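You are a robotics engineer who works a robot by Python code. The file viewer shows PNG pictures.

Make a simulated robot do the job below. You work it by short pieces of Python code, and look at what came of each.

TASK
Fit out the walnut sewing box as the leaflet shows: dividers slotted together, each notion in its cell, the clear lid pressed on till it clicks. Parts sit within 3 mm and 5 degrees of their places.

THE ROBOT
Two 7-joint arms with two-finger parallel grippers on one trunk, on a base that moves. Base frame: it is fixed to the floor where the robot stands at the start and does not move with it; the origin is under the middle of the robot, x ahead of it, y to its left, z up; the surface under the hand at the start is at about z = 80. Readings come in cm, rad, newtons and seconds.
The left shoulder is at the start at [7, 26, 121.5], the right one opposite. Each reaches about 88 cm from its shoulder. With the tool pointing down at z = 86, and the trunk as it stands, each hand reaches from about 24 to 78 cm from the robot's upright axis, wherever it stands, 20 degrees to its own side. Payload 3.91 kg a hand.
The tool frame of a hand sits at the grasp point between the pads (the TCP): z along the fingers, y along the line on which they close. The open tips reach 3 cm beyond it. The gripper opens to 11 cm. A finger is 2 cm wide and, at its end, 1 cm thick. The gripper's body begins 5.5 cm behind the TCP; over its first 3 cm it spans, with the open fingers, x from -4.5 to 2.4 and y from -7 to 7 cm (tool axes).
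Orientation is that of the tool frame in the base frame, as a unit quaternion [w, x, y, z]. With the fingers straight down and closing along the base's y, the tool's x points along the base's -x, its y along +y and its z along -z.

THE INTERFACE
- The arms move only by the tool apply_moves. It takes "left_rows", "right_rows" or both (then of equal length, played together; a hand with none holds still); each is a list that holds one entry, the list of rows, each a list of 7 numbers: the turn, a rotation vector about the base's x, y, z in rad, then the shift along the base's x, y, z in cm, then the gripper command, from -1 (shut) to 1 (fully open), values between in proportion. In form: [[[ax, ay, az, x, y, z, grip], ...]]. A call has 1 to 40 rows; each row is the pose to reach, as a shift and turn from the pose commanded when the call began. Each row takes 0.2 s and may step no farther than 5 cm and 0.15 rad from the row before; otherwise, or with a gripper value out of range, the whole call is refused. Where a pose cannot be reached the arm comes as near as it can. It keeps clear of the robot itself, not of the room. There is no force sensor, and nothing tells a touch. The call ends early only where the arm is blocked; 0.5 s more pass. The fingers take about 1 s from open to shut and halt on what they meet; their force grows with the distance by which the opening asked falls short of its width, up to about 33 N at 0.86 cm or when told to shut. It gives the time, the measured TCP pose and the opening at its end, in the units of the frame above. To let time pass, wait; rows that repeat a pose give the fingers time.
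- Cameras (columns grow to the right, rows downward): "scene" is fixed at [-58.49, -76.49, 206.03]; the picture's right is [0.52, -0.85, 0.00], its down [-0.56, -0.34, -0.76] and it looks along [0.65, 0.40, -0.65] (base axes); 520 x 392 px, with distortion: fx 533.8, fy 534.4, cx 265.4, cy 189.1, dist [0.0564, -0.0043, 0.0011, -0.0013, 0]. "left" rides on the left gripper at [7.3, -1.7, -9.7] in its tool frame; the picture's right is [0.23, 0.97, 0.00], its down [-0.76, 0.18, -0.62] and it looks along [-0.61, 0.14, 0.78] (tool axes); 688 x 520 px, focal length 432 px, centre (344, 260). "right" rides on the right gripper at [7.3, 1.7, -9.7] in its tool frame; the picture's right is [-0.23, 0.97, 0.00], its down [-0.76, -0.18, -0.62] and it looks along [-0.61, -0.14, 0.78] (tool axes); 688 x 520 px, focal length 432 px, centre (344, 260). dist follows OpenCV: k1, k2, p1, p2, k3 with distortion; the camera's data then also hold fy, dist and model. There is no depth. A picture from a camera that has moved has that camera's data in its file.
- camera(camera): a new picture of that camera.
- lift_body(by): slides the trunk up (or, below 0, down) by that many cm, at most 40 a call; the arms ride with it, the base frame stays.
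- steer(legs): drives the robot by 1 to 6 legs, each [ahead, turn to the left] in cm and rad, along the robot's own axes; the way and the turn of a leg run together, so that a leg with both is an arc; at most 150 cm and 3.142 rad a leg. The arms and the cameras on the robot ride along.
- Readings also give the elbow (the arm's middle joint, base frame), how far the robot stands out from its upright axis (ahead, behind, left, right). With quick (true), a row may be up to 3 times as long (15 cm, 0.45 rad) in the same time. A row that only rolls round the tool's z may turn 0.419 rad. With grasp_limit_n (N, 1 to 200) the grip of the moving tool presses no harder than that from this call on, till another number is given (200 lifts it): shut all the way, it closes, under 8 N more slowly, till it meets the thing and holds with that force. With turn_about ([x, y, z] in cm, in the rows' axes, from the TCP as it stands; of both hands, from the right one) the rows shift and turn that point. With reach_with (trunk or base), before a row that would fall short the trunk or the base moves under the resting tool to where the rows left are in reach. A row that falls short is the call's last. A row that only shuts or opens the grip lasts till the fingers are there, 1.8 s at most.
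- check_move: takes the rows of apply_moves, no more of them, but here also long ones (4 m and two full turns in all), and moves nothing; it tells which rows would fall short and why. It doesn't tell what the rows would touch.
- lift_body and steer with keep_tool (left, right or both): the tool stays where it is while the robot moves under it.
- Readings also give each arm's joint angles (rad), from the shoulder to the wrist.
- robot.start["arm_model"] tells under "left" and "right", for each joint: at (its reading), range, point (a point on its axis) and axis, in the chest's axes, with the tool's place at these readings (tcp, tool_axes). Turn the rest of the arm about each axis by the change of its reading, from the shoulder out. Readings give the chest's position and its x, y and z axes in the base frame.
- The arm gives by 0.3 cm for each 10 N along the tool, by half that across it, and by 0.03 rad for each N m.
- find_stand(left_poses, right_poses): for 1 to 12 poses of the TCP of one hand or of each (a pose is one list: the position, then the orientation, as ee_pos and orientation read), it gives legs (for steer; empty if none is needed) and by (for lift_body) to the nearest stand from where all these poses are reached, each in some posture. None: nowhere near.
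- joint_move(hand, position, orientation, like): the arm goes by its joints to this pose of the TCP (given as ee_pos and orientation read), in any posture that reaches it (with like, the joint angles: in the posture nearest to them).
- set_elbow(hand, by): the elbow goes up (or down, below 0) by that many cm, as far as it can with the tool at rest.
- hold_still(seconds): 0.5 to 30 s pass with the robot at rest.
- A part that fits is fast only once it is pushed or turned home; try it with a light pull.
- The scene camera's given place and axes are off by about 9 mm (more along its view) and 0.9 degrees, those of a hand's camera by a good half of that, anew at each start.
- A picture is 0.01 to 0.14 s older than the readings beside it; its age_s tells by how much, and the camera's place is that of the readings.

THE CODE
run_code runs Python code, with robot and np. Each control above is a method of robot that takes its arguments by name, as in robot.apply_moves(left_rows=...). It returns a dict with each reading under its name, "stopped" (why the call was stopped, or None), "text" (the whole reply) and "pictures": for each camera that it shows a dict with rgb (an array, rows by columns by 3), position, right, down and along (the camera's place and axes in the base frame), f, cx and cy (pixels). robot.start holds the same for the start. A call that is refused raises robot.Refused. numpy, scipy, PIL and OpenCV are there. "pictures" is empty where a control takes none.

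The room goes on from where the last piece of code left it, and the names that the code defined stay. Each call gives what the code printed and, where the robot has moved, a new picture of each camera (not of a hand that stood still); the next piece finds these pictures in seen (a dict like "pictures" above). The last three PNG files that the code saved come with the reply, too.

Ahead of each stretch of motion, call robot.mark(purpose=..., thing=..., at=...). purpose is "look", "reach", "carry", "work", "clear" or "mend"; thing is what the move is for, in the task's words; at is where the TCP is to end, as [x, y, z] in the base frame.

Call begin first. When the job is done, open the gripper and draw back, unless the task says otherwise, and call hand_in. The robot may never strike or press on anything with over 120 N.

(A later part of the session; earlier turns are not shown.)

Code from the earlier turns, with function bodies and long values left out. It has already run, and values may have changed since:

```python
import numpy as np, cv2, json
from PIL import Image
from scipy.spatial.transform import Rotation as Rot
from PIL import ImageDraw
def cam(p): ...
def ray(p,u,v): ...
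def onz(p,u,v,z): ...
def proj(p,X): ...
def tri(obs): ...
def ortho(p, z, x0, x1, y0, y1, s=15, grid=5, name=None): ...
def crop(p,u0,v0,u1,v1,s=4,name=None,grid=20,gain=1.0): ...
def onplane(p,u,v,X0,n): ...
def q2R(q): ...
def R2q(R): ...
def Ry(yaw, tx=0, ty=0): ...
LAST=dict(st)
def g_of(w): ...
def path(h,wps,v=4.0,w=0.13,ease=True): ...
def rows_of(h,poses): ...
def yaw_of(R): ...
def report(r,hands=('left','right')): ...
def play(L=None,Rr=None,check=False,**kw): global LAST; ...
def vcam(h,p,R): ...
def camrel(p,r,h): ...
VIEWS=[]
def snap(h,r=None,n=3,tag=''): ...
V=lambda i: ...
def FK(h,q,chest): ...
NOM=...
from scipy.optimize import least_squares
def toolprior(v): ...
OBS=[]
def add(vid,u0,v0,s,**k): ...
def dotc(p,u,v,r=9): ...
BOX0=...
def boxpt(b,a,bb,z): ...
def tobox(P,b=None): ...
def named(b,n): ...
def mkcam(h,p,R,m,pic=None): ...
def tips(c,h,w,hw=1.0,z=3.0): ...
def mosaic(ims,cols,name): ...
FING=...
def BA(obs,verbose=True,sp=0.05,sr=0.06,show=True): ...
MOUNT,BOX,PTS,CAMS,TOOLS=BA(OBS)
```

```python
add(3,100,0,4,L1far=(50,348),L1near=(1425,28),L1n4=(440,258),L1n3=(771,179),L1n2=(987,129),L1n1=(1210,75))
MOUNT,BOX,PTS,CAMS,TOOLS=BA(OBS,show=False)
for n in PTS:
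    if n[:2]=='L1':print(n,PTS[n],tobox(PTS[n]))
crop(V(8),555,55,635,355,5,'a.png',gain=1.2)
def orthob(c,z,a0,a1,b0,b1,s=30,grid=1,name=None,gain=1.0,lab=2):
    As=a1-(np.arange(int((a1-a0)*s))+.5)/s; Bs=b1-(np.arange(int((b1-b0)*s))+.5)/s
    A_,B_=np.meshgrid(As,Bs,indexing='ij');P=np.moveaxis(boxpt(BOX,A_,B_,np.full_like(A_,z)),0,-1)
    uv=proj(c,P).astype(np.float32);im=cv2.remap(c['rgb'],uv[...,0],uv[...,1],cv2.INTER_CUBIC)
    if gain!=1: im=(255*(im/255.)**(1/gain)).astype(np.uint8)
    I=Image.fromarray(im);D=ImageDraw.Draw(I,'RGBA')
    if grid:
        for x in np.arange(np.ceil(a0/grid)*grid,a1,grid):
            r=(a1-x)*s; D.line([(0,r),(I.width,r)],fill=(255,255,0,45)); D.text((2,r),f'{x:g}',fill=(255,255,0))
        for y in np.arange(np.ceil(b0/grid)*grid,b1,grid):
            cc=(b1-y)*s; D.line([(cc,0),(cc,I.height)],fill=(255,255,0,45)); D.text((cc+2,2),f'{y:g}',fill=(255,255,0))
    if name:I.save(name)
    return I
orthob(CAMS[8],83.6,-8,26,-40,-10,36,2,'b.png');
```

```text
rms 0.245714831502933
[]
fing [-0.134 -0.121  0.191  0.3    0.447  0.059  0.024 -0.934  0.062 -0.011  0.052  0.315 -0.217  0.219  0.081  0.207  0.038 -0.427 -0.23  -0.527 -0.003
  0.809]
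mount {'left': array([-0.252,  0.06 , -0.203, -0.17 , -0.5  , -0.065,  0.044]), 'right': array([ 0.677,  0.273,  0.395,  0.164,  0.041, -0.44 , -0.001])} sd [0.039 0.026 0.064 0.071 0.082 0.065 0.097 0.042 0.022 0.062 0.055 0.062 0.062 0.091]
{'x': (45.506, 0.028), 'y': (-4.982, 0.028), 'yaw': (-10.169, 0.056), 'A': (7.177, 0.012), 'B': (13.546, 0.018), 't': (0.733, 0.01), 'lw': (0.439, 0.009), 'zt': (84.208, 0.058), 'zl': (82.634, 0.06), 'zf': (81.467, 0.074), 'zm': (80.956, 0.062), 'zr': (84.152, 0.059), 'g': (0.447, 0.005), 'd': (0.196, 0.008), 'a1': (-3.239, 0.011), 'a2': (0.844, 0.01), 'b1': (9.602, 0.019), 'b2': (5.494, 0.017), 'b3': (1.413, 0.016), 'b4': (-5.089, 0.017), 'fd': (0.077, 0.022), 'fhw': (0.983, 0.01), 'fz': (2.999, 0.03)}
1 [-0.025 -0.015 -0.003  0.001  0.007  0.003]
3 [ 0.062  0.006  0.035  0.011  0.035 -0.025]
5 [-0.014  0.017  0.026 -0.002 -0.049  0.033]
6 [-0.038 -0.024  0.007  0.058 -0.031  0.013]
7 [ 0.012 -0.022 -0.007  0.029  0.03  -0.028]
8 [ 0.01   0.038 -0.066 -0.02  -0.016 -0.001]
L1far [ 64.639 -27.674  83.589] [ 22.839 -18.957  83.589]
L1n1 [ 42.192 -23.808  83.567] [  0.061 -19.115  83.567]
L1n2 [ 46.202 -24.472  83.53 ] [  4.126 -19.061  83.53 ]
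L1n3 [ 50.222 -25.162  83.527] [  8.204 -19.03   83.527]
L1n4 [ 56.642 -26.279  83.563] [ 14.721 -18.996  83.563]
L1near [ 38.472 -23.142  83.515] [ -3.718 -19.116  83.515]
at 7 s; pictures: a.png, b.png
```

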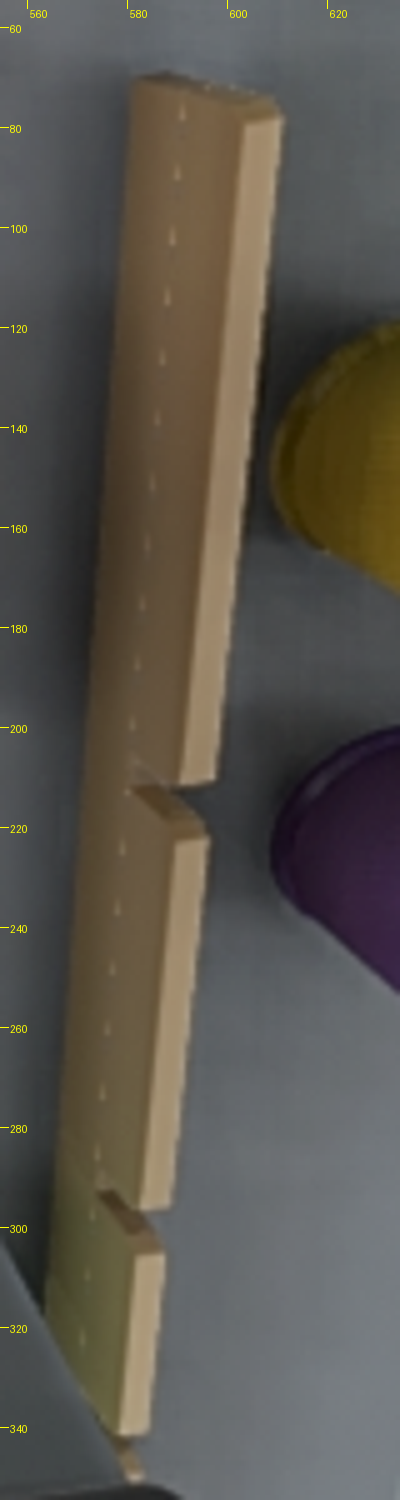

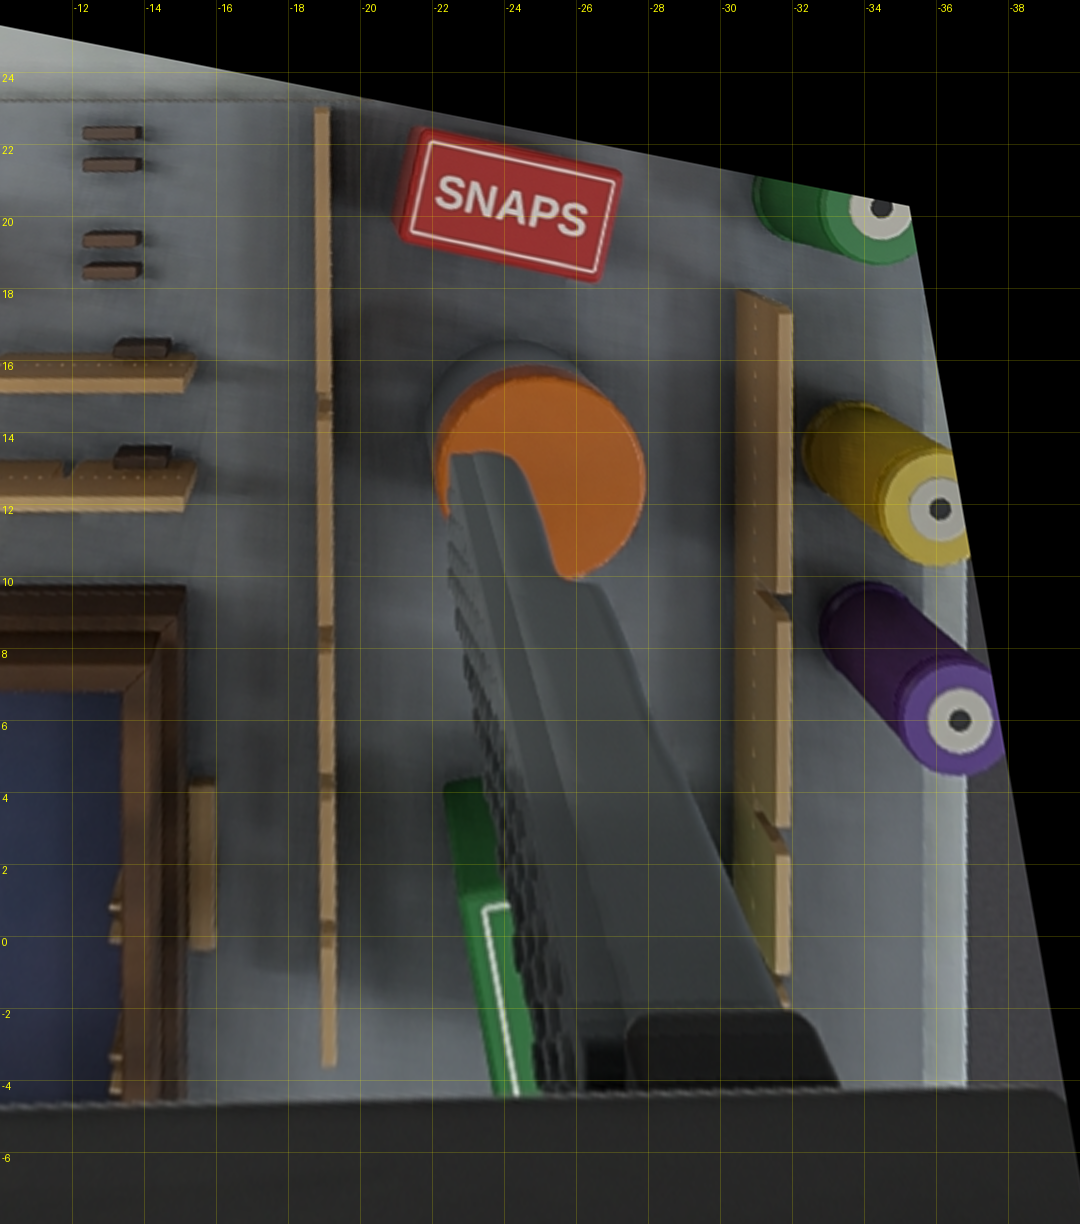

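```python
S={'left':np.array([47,22,99,-110,0,-17,11.]),'right':np.array([58.5,-25.3,98.5,171,0,9,6.6])}
def pose_of(s): return (np.array(s[:3],float),Ry(s[3],s[4],s[5]),g_of(s[6]))
def W(a,b,z,k=None,w=None,tx=0,ty=0,v=None,r=None):
    """waypoint in box axes; k yaw relative to the box; v cm/row for the leg that ends here; r corner radius"""
    p=boxpt(BOX,a,b,z);return dict(s=[*p,None if k is None else BOX['yaw']+k,tx,ty,w],v=v,r=r)
def Wb(x,y,z,yaw=None,w=None,tx=0,ty=0,v=None,r=None): return dict(s=[x,y,z,yaw,tx,ty,w],v=v,r=r)
def flow(h,wps,v=4.2,wm=7.6,r=2.5,acc=1.6,s0=None):
    pts=[np.array(S[h] if s0 is None else s0,float)];vs=[];rs=[]
    for wp in wps:
        pts.append(np.array([pts[-1][i] if x is None else x for i,x in enumerate(wp['s'])],float));vs.append(wp['v'] or v);rs.append(r if wp['r'] is None else wp['r'])
    def ln(a,b): return np.linalg.norm(b[:3]-a[:3])
    D=[];VV=[];n=len(pts);start=pts[0]
    for i in range(1,n):
        if i<n-1:
            l0,l1=ln(pts[i-1],pts[i]),ln(pts[i],pts[i+1]);rr=min(rs[i-1],l0*.5,l1*.5)
            e=pts[i]+(pts[i-1]-pts[i])*(rr/l0 if l0>1e-6 else 0);f=pts[i]+(pts[i+1]-pts[i])*(rr/l1 if l1>1e-6 else 0)
        else:e=pts[i]
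        for t in np.linspace(0,1,80,endpoint=False):D.append(start+(e-start)*t);VV.append(vs[i-1])
        if i<n-1:
            for t in np.linspace(0,1,30,endpoint=False):D.append((1-t)**2*e+2*t*(1-t)*pts[i]+t*t*f);VV.append(vs[i-1]+(vs[i]-vs[i-1])*t)
            start=f
    D.append(pts[-1]);D=np.array(D);VV=np.array(VV);d=np.diff(D,axis=0)
    ds=np.maximum.reduce([np.linalg.norm(d[:,:3],axis=1),np.linalg.norm(d[:,3:6],axis=1)/wm*v,np.abs(d[:,6])/2.0*v*0.5])+1e-9
    lim=np.minimum(np.maximum(ds/(np.linalg.norm(d[:,:3],axis=1)/VV+1e-12),VV),v);u=np.r_[0.5,np.minimum(lim[:-1],lim[1:]),0.25]
    for i in range(len(ds)):u[i+1]=min(u[i+1],np.sqrt(u[i]**2+2*acc*ds[i]))
    for i in range(len(ds)-1,-1,-1):u[i]=min(u[i],np.sqrt(u[i+1]**2+2*acc*ds[i]))
    T=np.r_[0,np.cumsum(ds/((u[1:]+u[:-1])/2))];N=max(1,int(np.ceil(T[-1])))
    return [np.array([np.interp(t,T,D[:,k]) for k in range(7)]) for t in np.arange(1,N+1)*T[-1]/N]
def run(left=None,right=None,check=False,**kw):
    r=play([pose_of(s) for s in left] if left else None,[pose_of(s) for s in right] if right else None,check=check,**kw)
    if not check and not r['stopped']:
        if left:S['left']=left[-1].copy()
        if right:S['right']=right[-1].copy()
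    return r
def grip(h,w,seq=None):
    s=(seq[-1] if seq else S[h]).copy();s[6]=w;return [s]
def look(h,tag=''):
    v=snap(h,tag=tag);i=v['id'];TOOLS[i]=toolprior(v);CAMS[i]=mkcam(h,*TOOLS[i],MOUNT[h],v['pic'])
    p,R=TOOLS[i];print('  tool in box axes',tobox(p),'k %.2f'%((yaw_of(R)-BOX['yaw']+90)%360-90),'z axis',np.degrees(Rot.from_euler('z',-BOX['yaw'],degrees=True).apply(R.apply([0,0,1]))[:2]))
    return i
for i in(0,2):TOOLS[i]=toolprior(VIEWS[i]);CAMS[i]=mkcam('left',*TOOLS[i],MOUNT['left'],V(i))
cc=mkcam('right',np.zeros(3),Rot.identity(),MOUNT['right'])
for uv in [(468,176),(474,185),(488,219),(497,221.5),(509,223),(520,245),(550,353)]:
    print(uv,onplane(cc,*uv,[0.9,0,0],[1,0,0])-[0,3.31,0])
q=flow('right',[W(9.63,-19.03,89,180.3,2.4),W(9.63,-19.03,84.7,v=1.8)])
print(np.array(q))
robot.mark(purpose='reach',thing='first long divider',at=[float(x) for x in q[-1][:3]])
r=run(right=q);i=look('right')
```

```text
(468, 176) [0.9   1.019 2.907]
(474, 185) [0.9   1.067 2.311]
(488, 219) [0.9   1.013 0.462]
(497, 221.5) [0.9   1.2   0.279]
(509, 223) [0.9   1.463 0.121]
(520, 245) [ 0.9    1.448 -0.837]
(550, 353) [ 0.9    0.996 -4.079]
[[ 57.839 -25.311  97.587 170.916   0.      8.135   6.196]
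 [ 56.394 -25.335  95.59  170.734   0.      6.243   5.314]
 [ 54.251 -25.37   92.629 170.463   0.      3.438   4.005]
 [ 52.226 -25.403  89.623 170.207   0.      0.786   2.767]
 [ 51.637 -25.413  87.267 170.132   0.      0.016   2.407]
 [ 51.625 -25.413  85.598 170.131   0.      0.      2.4  ]
 [ 51.625 -25.413  84.7   170.131   0.      0.      2.4  ]]
right pos [51.65, -25.32, 85.19] err [0.02 0.09 0.49] rot err [-0.46  0.04  0.23] yaw 170.4 w 2.42 q [1.702, 0.504, -2.192, 1.735, -1.011, 0.024, -0.199] elbow [41.42, -42.22, 124.01]
t 9.1 stopped None chest [-0.07, 0.03, 121.56]
view 9 right 
  tool in box axes [  9.638 -18.934  85.174] k 180.51 z axis [ 0.065 -0.442]
at 9 s; pictures: scene, right
```

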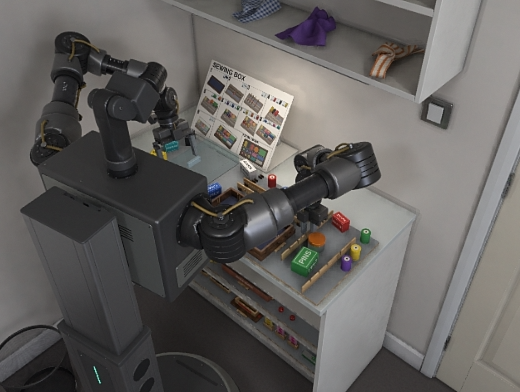

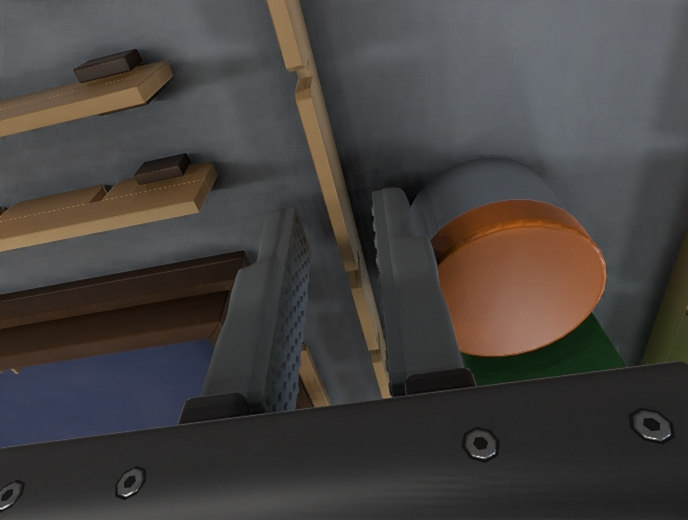

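```python
def overlay(c,segs,box,s=4,name='a.png',pts=(),gain=1.0):
    u0,v0,u1,v1=box;I=crop(c,u0,v0,u1,v1,s,gain=gain);D=ImageDraw.Draw(I,'RGBA')
    for sg in segs:
        sg=np.array(sg,float);P=np.concatenate([np.linspace(sg[k],sg[k+1],12) for k in range(len(sg)-1)])
        uv=proj(c,P);ok=uv[:,0]>-5000;uv=(uv[ok]-[u0,v0]+.5)*s
        if len(uv)>1:D.line([tuple(x) for x in uv],fill=(0,255,0,200),width=1)
    for p in pts:
        x,y=(proj(c,np.array(p,float))-[u0,v0]+.5)*s;D.ellipse([x-3,y-3,x+3,y+3],outline=(255,0,0,255))
    if name:I.save(name)
    return I
def rect(a0,a1,b0,b1,z): return [boxpt(BOX,a,b,z) for a,b in[(a0,b0),(a1,b0),(a1,b1),(a0,b1),(a0,b0)]]
def boxsegs():
    b=BOX;return [rect(-b['A']-e,b['A']+e,-b['B']-e,b['B']+e,z) for e,z in[(0,b['zt']),(b['t'],b['zt']),(b['t']+b['lw'],b['zl']),(b['t']+b['lw'],b['zm'])]]
print(seen['right']['position'],V(9)['position'],V(9)['along'],seen['right']['along']);print(FK('right',LAST['right_joint angles'],LAST['chest position'])[0]);print(LAST['text'])
overlay(CAMS[9],boxsegs()+[[PTS['L1near'],PTS['L1far']]],(0,0,460,420),3,pts=[PTS[n] for n in('FRr','NRr','L1n4','L1n3','L1n2')]);
```

```text
[ 58.42 -28.02  95.01] [ 58.42 -28.02  95.01] [-0.575  0.236 -0.783] [-0.575  0.236 -0.783]
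[ 51.648 -25.321  85.145]
time_s: 9.1
left_ee_pos: [46.94, 22.03, 98.98]
left_orientation: [0.086, 0.81, 0.568, -0.122]
left_grip_width: 11.03
left_joint angles: [1.969, 0.686, -2.096, 1.993, -0.956, 0.351, 0.976]
left_elbow: [36.03, 48.07, 132.28]
right_ee_pos: [51.65, -25.32, 85.19]
right_orientation: [0.004, 0.996, -0.084, 0.0]
right_grip_width: 2.42
right_joint angles: [1.702, 0.504, -2.192, 1.735, -1.011, 0.024, -0.199]
right_elbow: [41.42, -42.22, 124.01]
right joints allow a turn about the tool's z of: [3.316, -2.793]
trunk travel left (down, up): [-72.5, 21.5]
robot x, y, heading: [-0.25, 0.06, 0.002]
stands out: [61.3, 28.4, 55.8, 50.0]
chest position: [-0.07, 0.03, 121.56]
chest axes: [[1.0, 0.0, 0.0008], [0.0, 1.0, -0.0006], [-0.0008, 0.0006, 1.0]]
at 9 s; pictures: a.png
```

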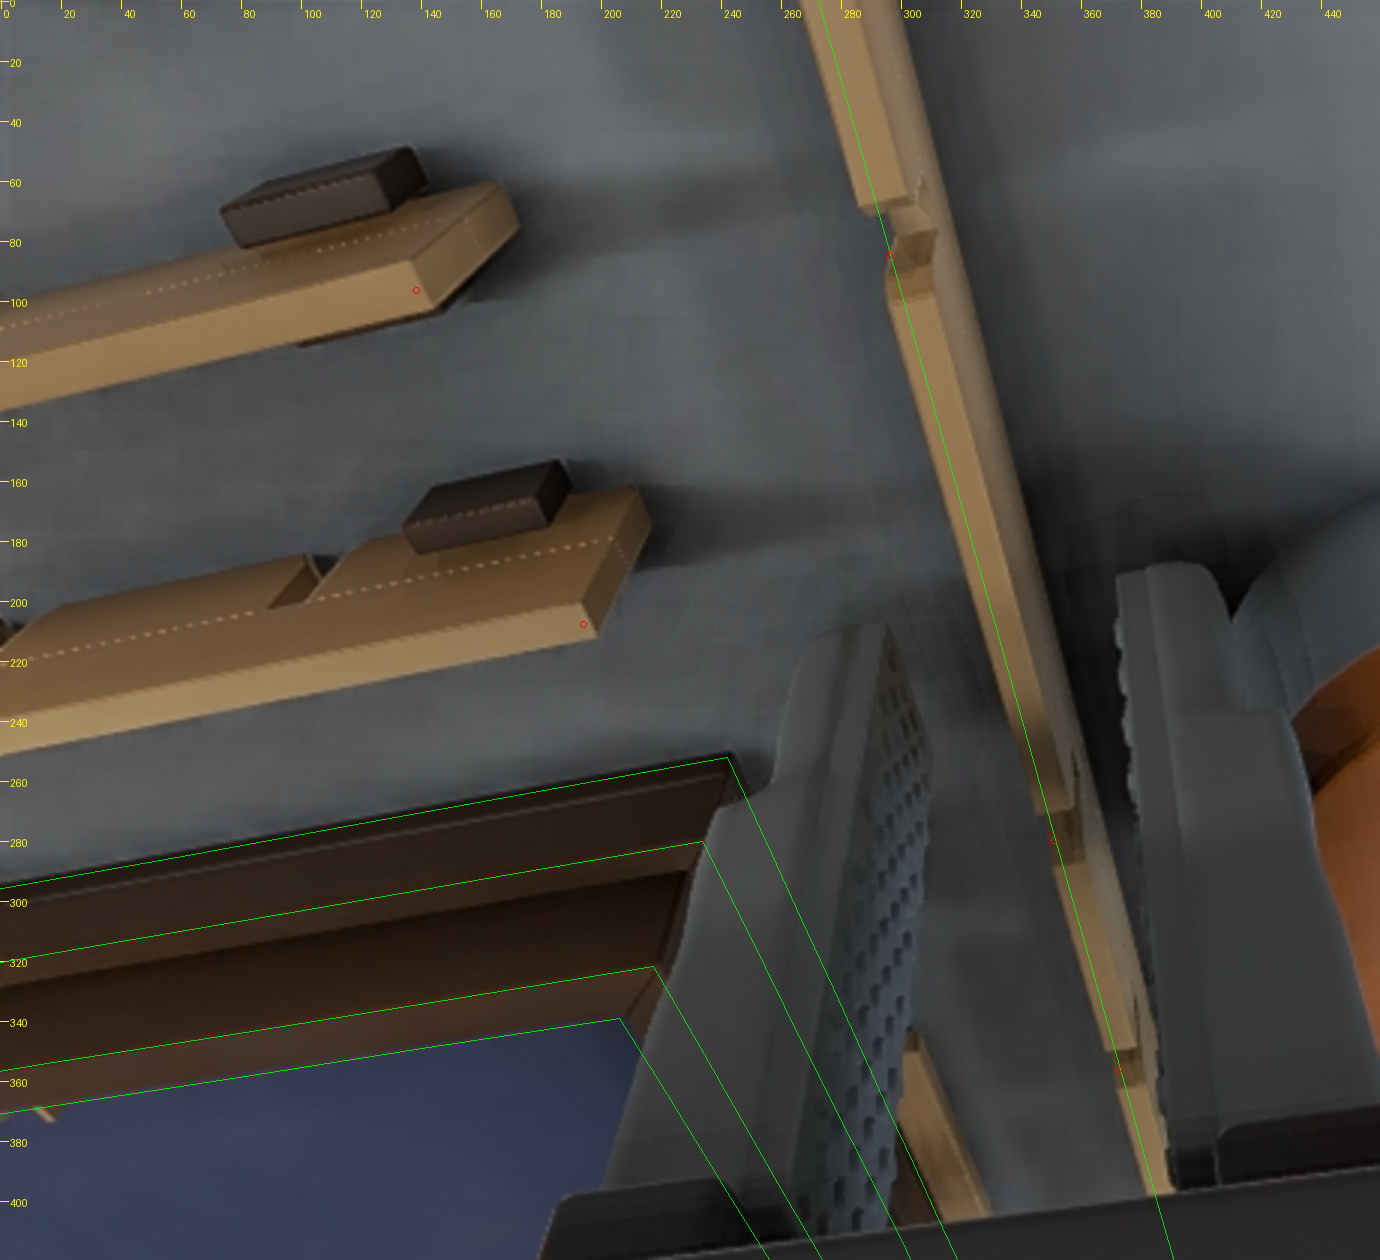

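```python
r=run(right=grip('right',0));i=look('right');print(r['chest axes'])
```

```text
right pos [51.84, -25.32, 85.14] err [0.21 0.09 0.44] rot err [-0.01 -0.11  0.23] yaw 170.4 w 0.32 q [1.7, 0.506, -2.19, 1.733, -1.005, 0.023, -0.202] elbow [41.11, -42.3, 124.18]
t 9.7 stopped None chest [-0.03, 0.02, 121.54]
view 10 right 
  tool in box axes [  9.804 -18.87   85.121] k 180.51 z axis [ 0.135 -0.057]
[[1.0, 0.0, 0.0004], [0.0, 1.0, -0.0006], [-0.0004, 0.0006, 1.0]]
at 10 s; pictures: scene, right
```

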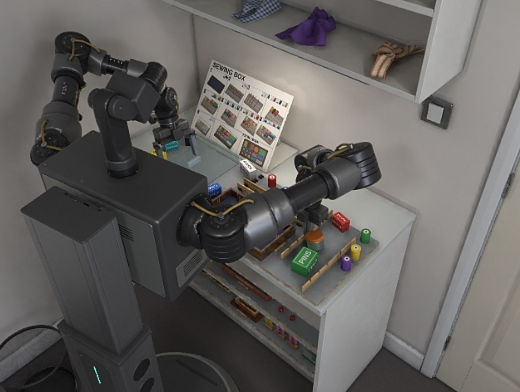

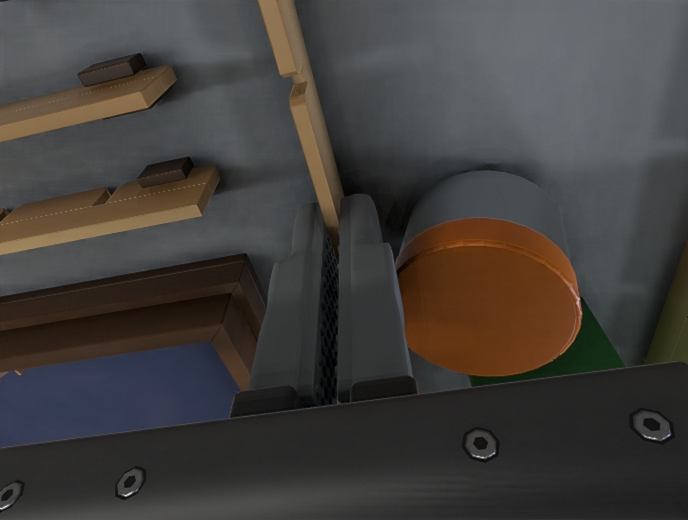

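```python
s2=snap('scene',n=3)
mosaic([crop(V(4),280,200,380,290,7,grid=0),crop(s2['pic'],280,200,380,290,7,grid=0)],2,'a.png')
mosaic([crop(V(1),260,0,400,140,5),crop(V(8),410,100,550,240,5)],2,'b.png')
mosaic([crop(V(9),390,140,630,380,3),crop(V(10),390,140,630,380,3)],2,'c.png')
print(tobox(tri([(CAMS[1],324,37),(CAMS[8],481,178)])[0]),tri([(CAMS[1],324,37),(CAMS[8],481,178)]))
for z in(84,85,86,87):print(tobox(onz(CAMS[10],490,308,z)),tobox(onz(CAMS[9],520,290,z)))
```

```text
view 11 scene 
[ 13.327 -24.771  84.636] (array([ 54.25 , -31.717,  84.636]), [[-1.0, 0.4], [-1.0, 0.4]])
[  6.598 -23.384  84.   ] [  6.971 -24.45   84.   ]
[  7.668 -23.133  85.   ] [  7.985 -24.099  85.   ]
[  8.738 -22.882  86.   ] [  8.999 -23.748  86.   ]
[  9.808 -22.631  87.   ] [ 10.013 -23.397  87.   ]
at 10 s; pictures: a.png, b.png, c.png
```

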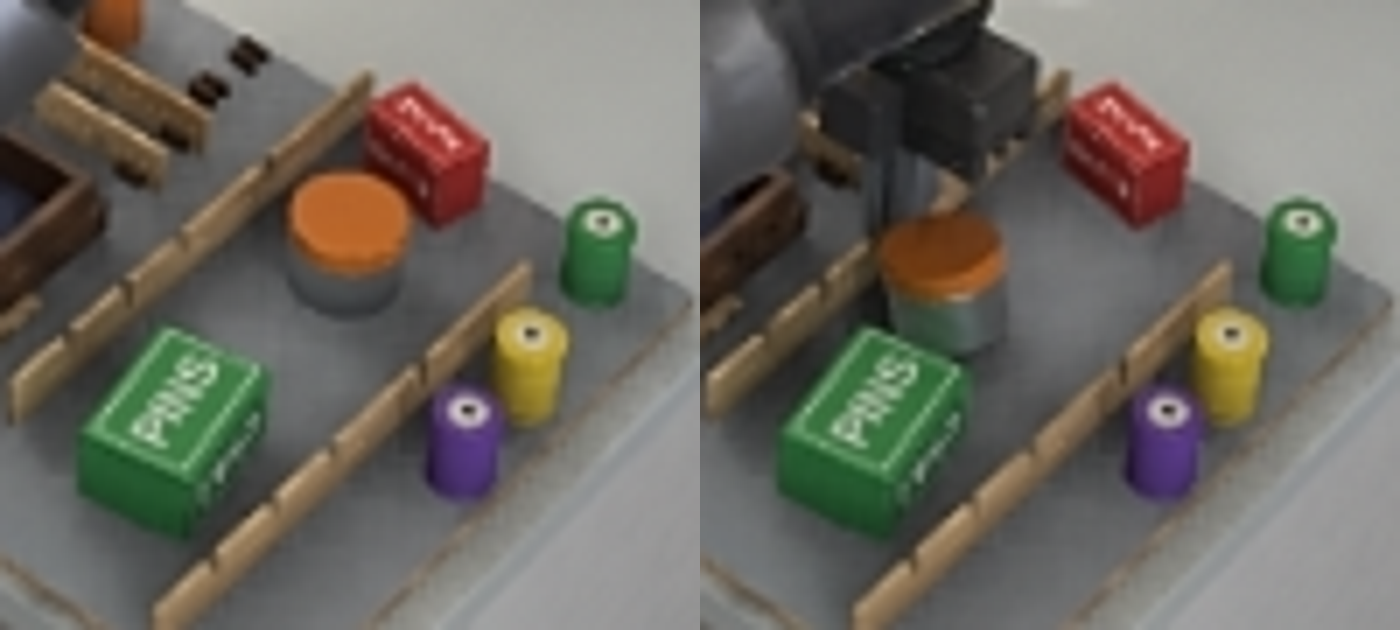

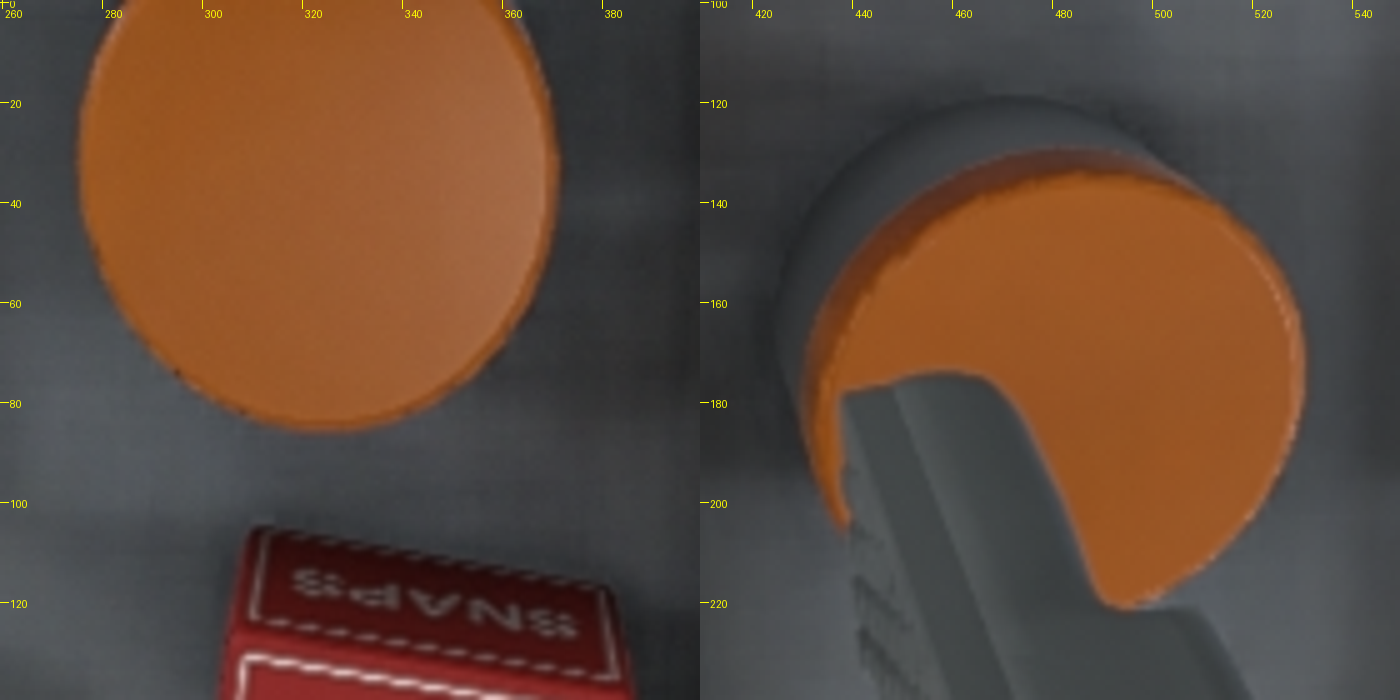

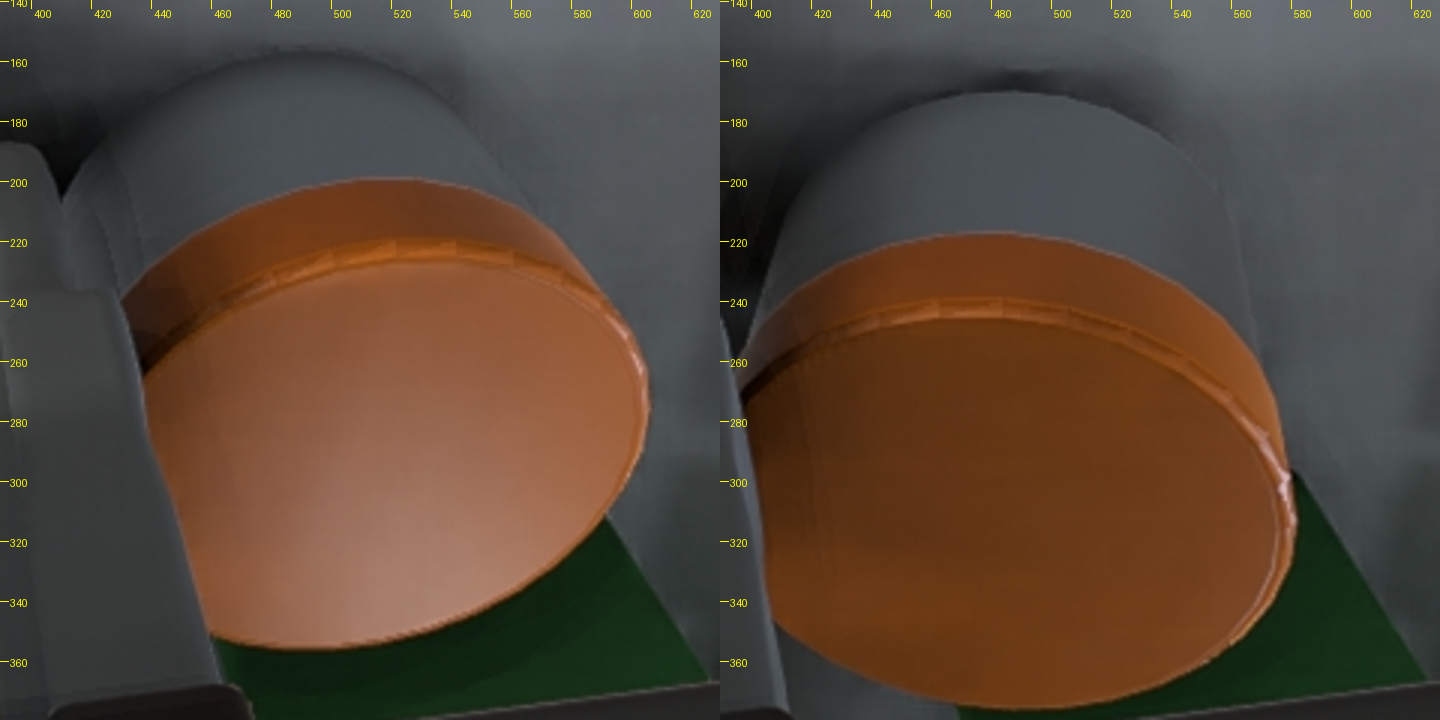

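```python
def circ(c,n,r,m=72):
    n=np.array(n,float);n/=np.linalg.norm(n);e=np.cross(n,[1,0,0]);e/=np.linalg.norm(e);f=np.cross(n,e);t=np.linspace(0,2*np.pi,m+1)[:,None]
    return np.array(c)+r*(np.cos(t)*e+np.sin(t)*f)
def dcirc(cm,uvs,c,n,r):
    n=np.array(n,float);n/=np.linalg.norm(n);return [np.linalg.norm(onplane(cm,u,v,c,n)-c)-r for u,v in uvs]
Z=lambda u0,v0,s,L:[(u0+x/s-.5,v0+y/s-.5) for x,y in L]
# undisturbed tin, top face outline
t1=Z(260,0,5,[(80,170),(110,290),(200,395),(320,430),(450,395),(535,290),(558,170),(540,60),(100,30)])
t8=Z(410,100,5,[(1305-700,360),(1285-700,270),(1210-700,197),(1090-700,175),(960-700,215),(870-700,300),(835-700,400),(1280-700,480),(1200-700,570)])
s=least_squares(lambda x:np.r_[dcirc(CAMS[1],t1,x[:3],[0,0,1],x[3]),dcirc(CAMS[8],t8,x[:3],[0,0,1],x[3])],[54,-31.7,84.6,2.7]);print(tobox(s.x[:3]),s.x,s.fun);RT=s.x[3]
for i,L,LB in[(10,[(745,400),(850,330),(980,303),(1130,325),(1250,405),(1297,520),(1255,630),(1130,695),(1030,708),(900,688),(790,630)],[(760,330),(860,255),(1000,232),(1150,270),(1240,345)]),
   (9,[(142,372),(250,285),(410,243),(540,265),(625,330),(650,410),(605,515),(470,620),(320,650),(215,635)],[(125,298),(240,210),(380,178),(480,195),(570,255)])]:
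    o=720 if i==10 else 0;t=Z(390,140,3,[(x-o,y) for x,y in L])
    for sg in(-.3,0,.3):
        s=least_squares(lambda x:dcirc(CAMS[i],t,x[:3],[x[3],x[4],1],RT),[49,-29,85,sg,0]);print(i,tobox(s.x[:3]),np.degrees(np.arctan(s.x[3:])),np.abs(s.fun).max())
```

```text
[ 13.2   -24.76   85.066] [ 54.128 -31.683  85.066   2.724] [-0.034 -0.026  0.004 -0.02   0.041  0.042  0.033  0.083  0.071 -0.034  0.04   0.056  0.011 -0.012 -0.048 -0.139 -0.013 -0.056]
10 [  7.898 -22.686  85.465] [ 5.35  14.283] 0.029094662498907464
10 [  7.898 -22.686  85.465] [ 5.35  14.283] 0.029094694542394883
10 [  7.898 -22.686  85.465] [ 5.35  14.283] 0.02909469846902013
9 [  7.551 -23.9    84.791] [2.87  0.572] 0.02667204761597386
9 [  7.551 -23.9    84.791] [2.87  0.572] 0.026672045064658256
9 [  7.551 -23.9    84.791] [2.87  0.572] 0.02667204750622698
at 10 s; pictures: none, as the robot has not moved
```

```python
q=flow('right',[W(9.63,-19.03,91.6,v=2.2,r=1.5),W(0.84,0,91.6,90,r=1.2),W(0.84,0,89.3,90,v=1.5)])
print(len(q))
robot.mark(purpose='carry',thing='first long divider',at=[float(x) for x in q[-1][:3]])
r=run(right=q);iR=look('right');iL=look('left');print(r['chest axes'])
```

```text
17
right pos [46.33, -5.14, 89.25] err [-0.   -0.01 -0.05] rot err [ 0.13 -0.34  0.19] yaw 80.0 w 0.32 q [1.686, 0.099, -1.951, 1.791, -1.187, 0.028, 1.848] elbow [44.75, -26.96, 124.62]
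t 13.6 stopped None chest [-0.07, 0.07, 121.51]
view 12 right 
  tool in box axes [ 0.8    0.013 89.302] k 90.26 z axis [0.298 0.101]
view 13 left 
  tool in box axes [-3.349 26.827 99.075] k 260.25 z axis [ -2.954 -16.629]
[[1.0, 0.0, 0.0001], [0.0, 1.0, -0.0002], [-0.0001, 0.0002, 1.0]]
at 14 s; pictures: scene, right
```

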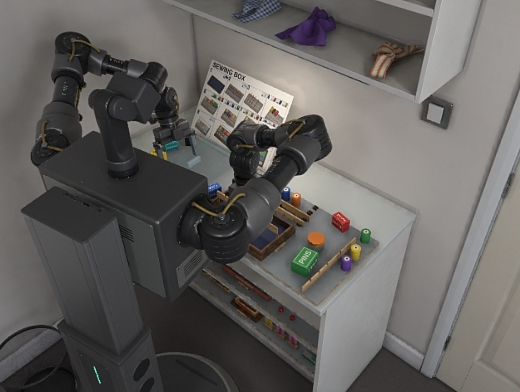

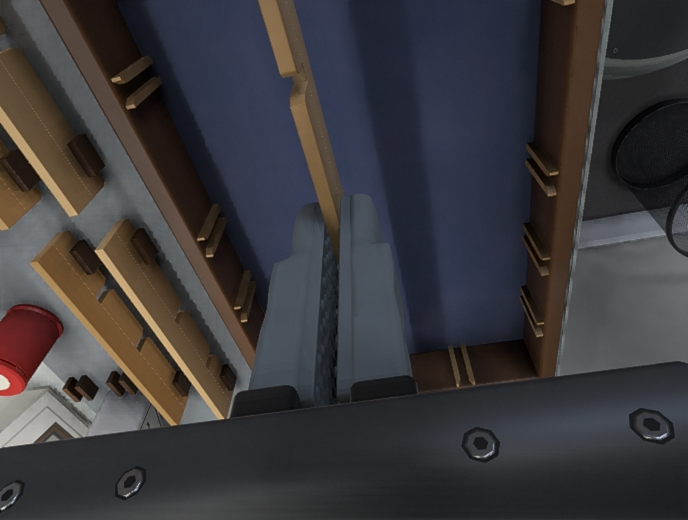

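```python
def ribpts(): return [named(BOX,'r'+w+str(k)+s) for w,ks in(('L',(1,2)),('R',(1,2)),('N',(1,2,3,4)),('F',(1,2,3,4))) for k in ks for s in'pm']
def longsegs(T,x0,zt,tilt=0):
    # divider in tool axes: x0 = tool x of the divider's middle, zt = tool z of its top
    p,R=T;f=lambda x,y,z:p+R.apply([x0+x,y,zt+z+tilt*x]);o=[]
    for y in(-.2,.2):o.append([f(-13.35,y,0),f(13.35,y,0),f(13.35,y,2.6),f(-13.35,y,2.6),f(-13.35,y,0)])
    for b in(9.602,5.494,1.413,-5.089):
        for e in(-.42,.42):o.append([f(-b+e,-.2,0),f(-b+e,.2,0)])
    return o
sg=longsegs(TOOLS[iR],-0.17,85.12-83.55)
overlay(CAMS[iR],boxsegs()+sg,(100,0,580,400),3,'a.png',pts=ribpts())
overlay(CAMS[iL],boxsegs()+sg,(270,120,520,350),6,'b.png',pts=ribpts(),gain=1.3);
```

```text
at 14 s; pictures: a.png, b.png
```

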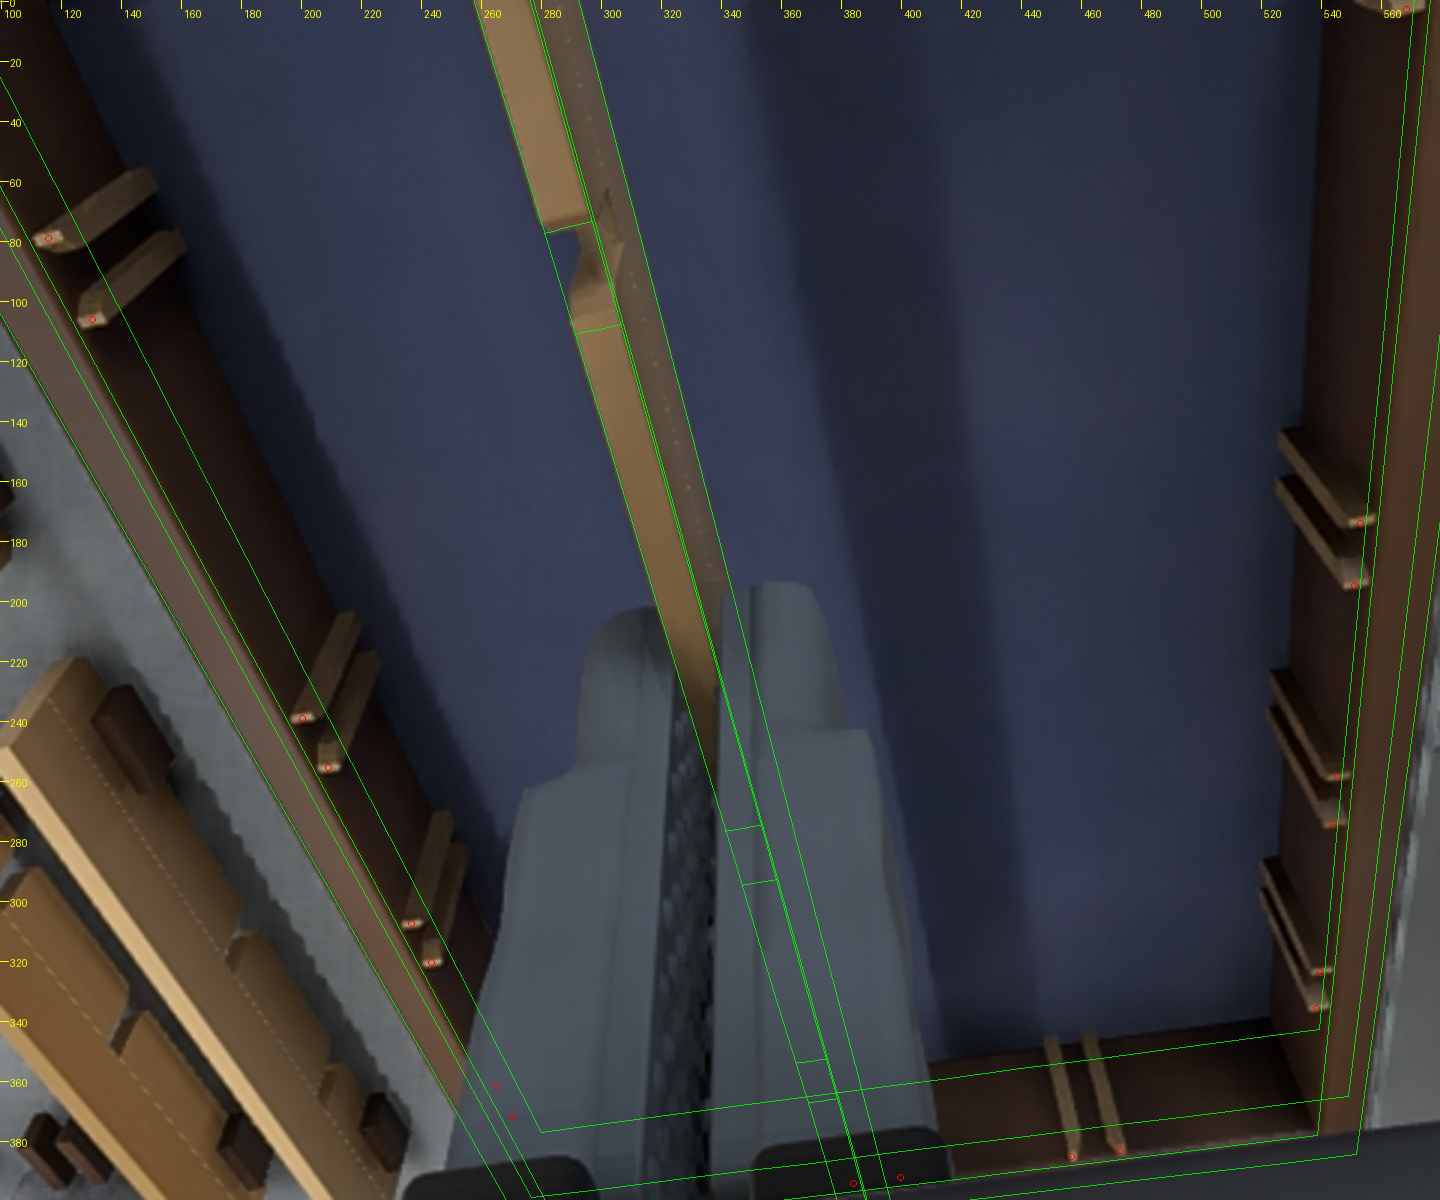

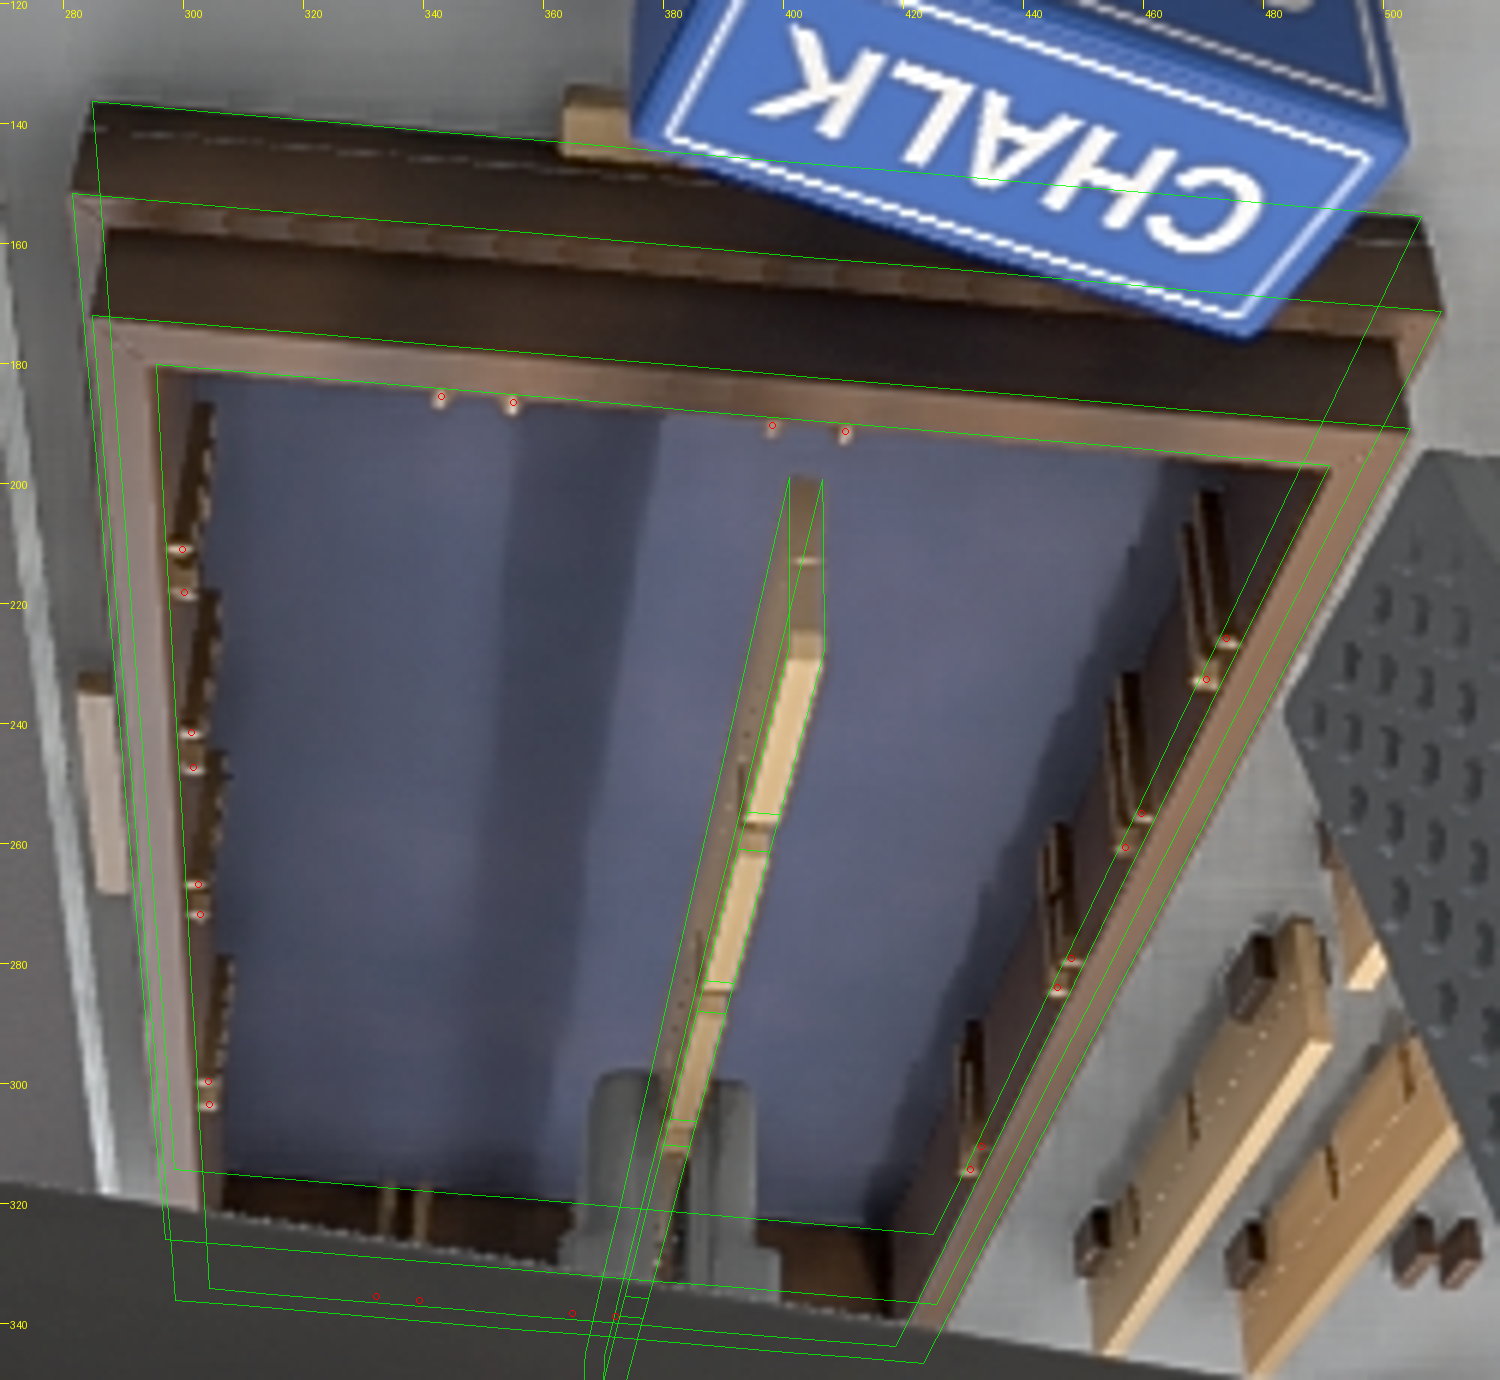

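```python
q=flow('right',[W(0.87,-0.08,88.7,89.8,v=1,r=0.2),W(0.87,-0.08,87.5,v=0.7)])
robot.mark(purpose='carry',thing='first long divider',at=[float(x) for x in boxpt(BOX,0.87,-0.08,85.55)])
r=run(right=q);iR=look('right');iL=look('left');print(r['chest axes'])
sg=longsegs(TOOLS[iR],-0.08,85.12-83.55)
overlay(CAMS[iR],boxsegs()[:2]+sg,(100,0,580,400),2,'a.png',pts=ribpts())
overlay(CAMS[iL],boxsegs()[:2]+sg,(330,160,470,330),6,'b.png',pts=ribpts(),gain=1.3);
```

```text
right pos [46.34, -5.21, 87.6] err [-0.01  0.    0.1 ] rot err [ 0.07 -0.09  0.39] yaw 80.0 w 0.32 q [1.66, 0.093, -1.986, 1.766, -1.155, 0.007, 1.833] elbow [45.18, -26.49, 123.43]
t 14.6 stopped None chest [0.13, 0.01, 121.51]
view 14 right 
  tool in box axes [ 0.912 -0.081 87.566] k 90.16 z axis [0.146 0.04 ]
view 15 left 
  tool in box axes [-3.267 26.829 99.061] k 260.31 z axis [ -2.92  -16.676]
[[1.0, 0.0, -0.0002], [0.0, 1.0, -0.0001], [0.0002, 0.0001, 1.0]]
at 15 s; pictures: scene, right, a.png, b.png
```

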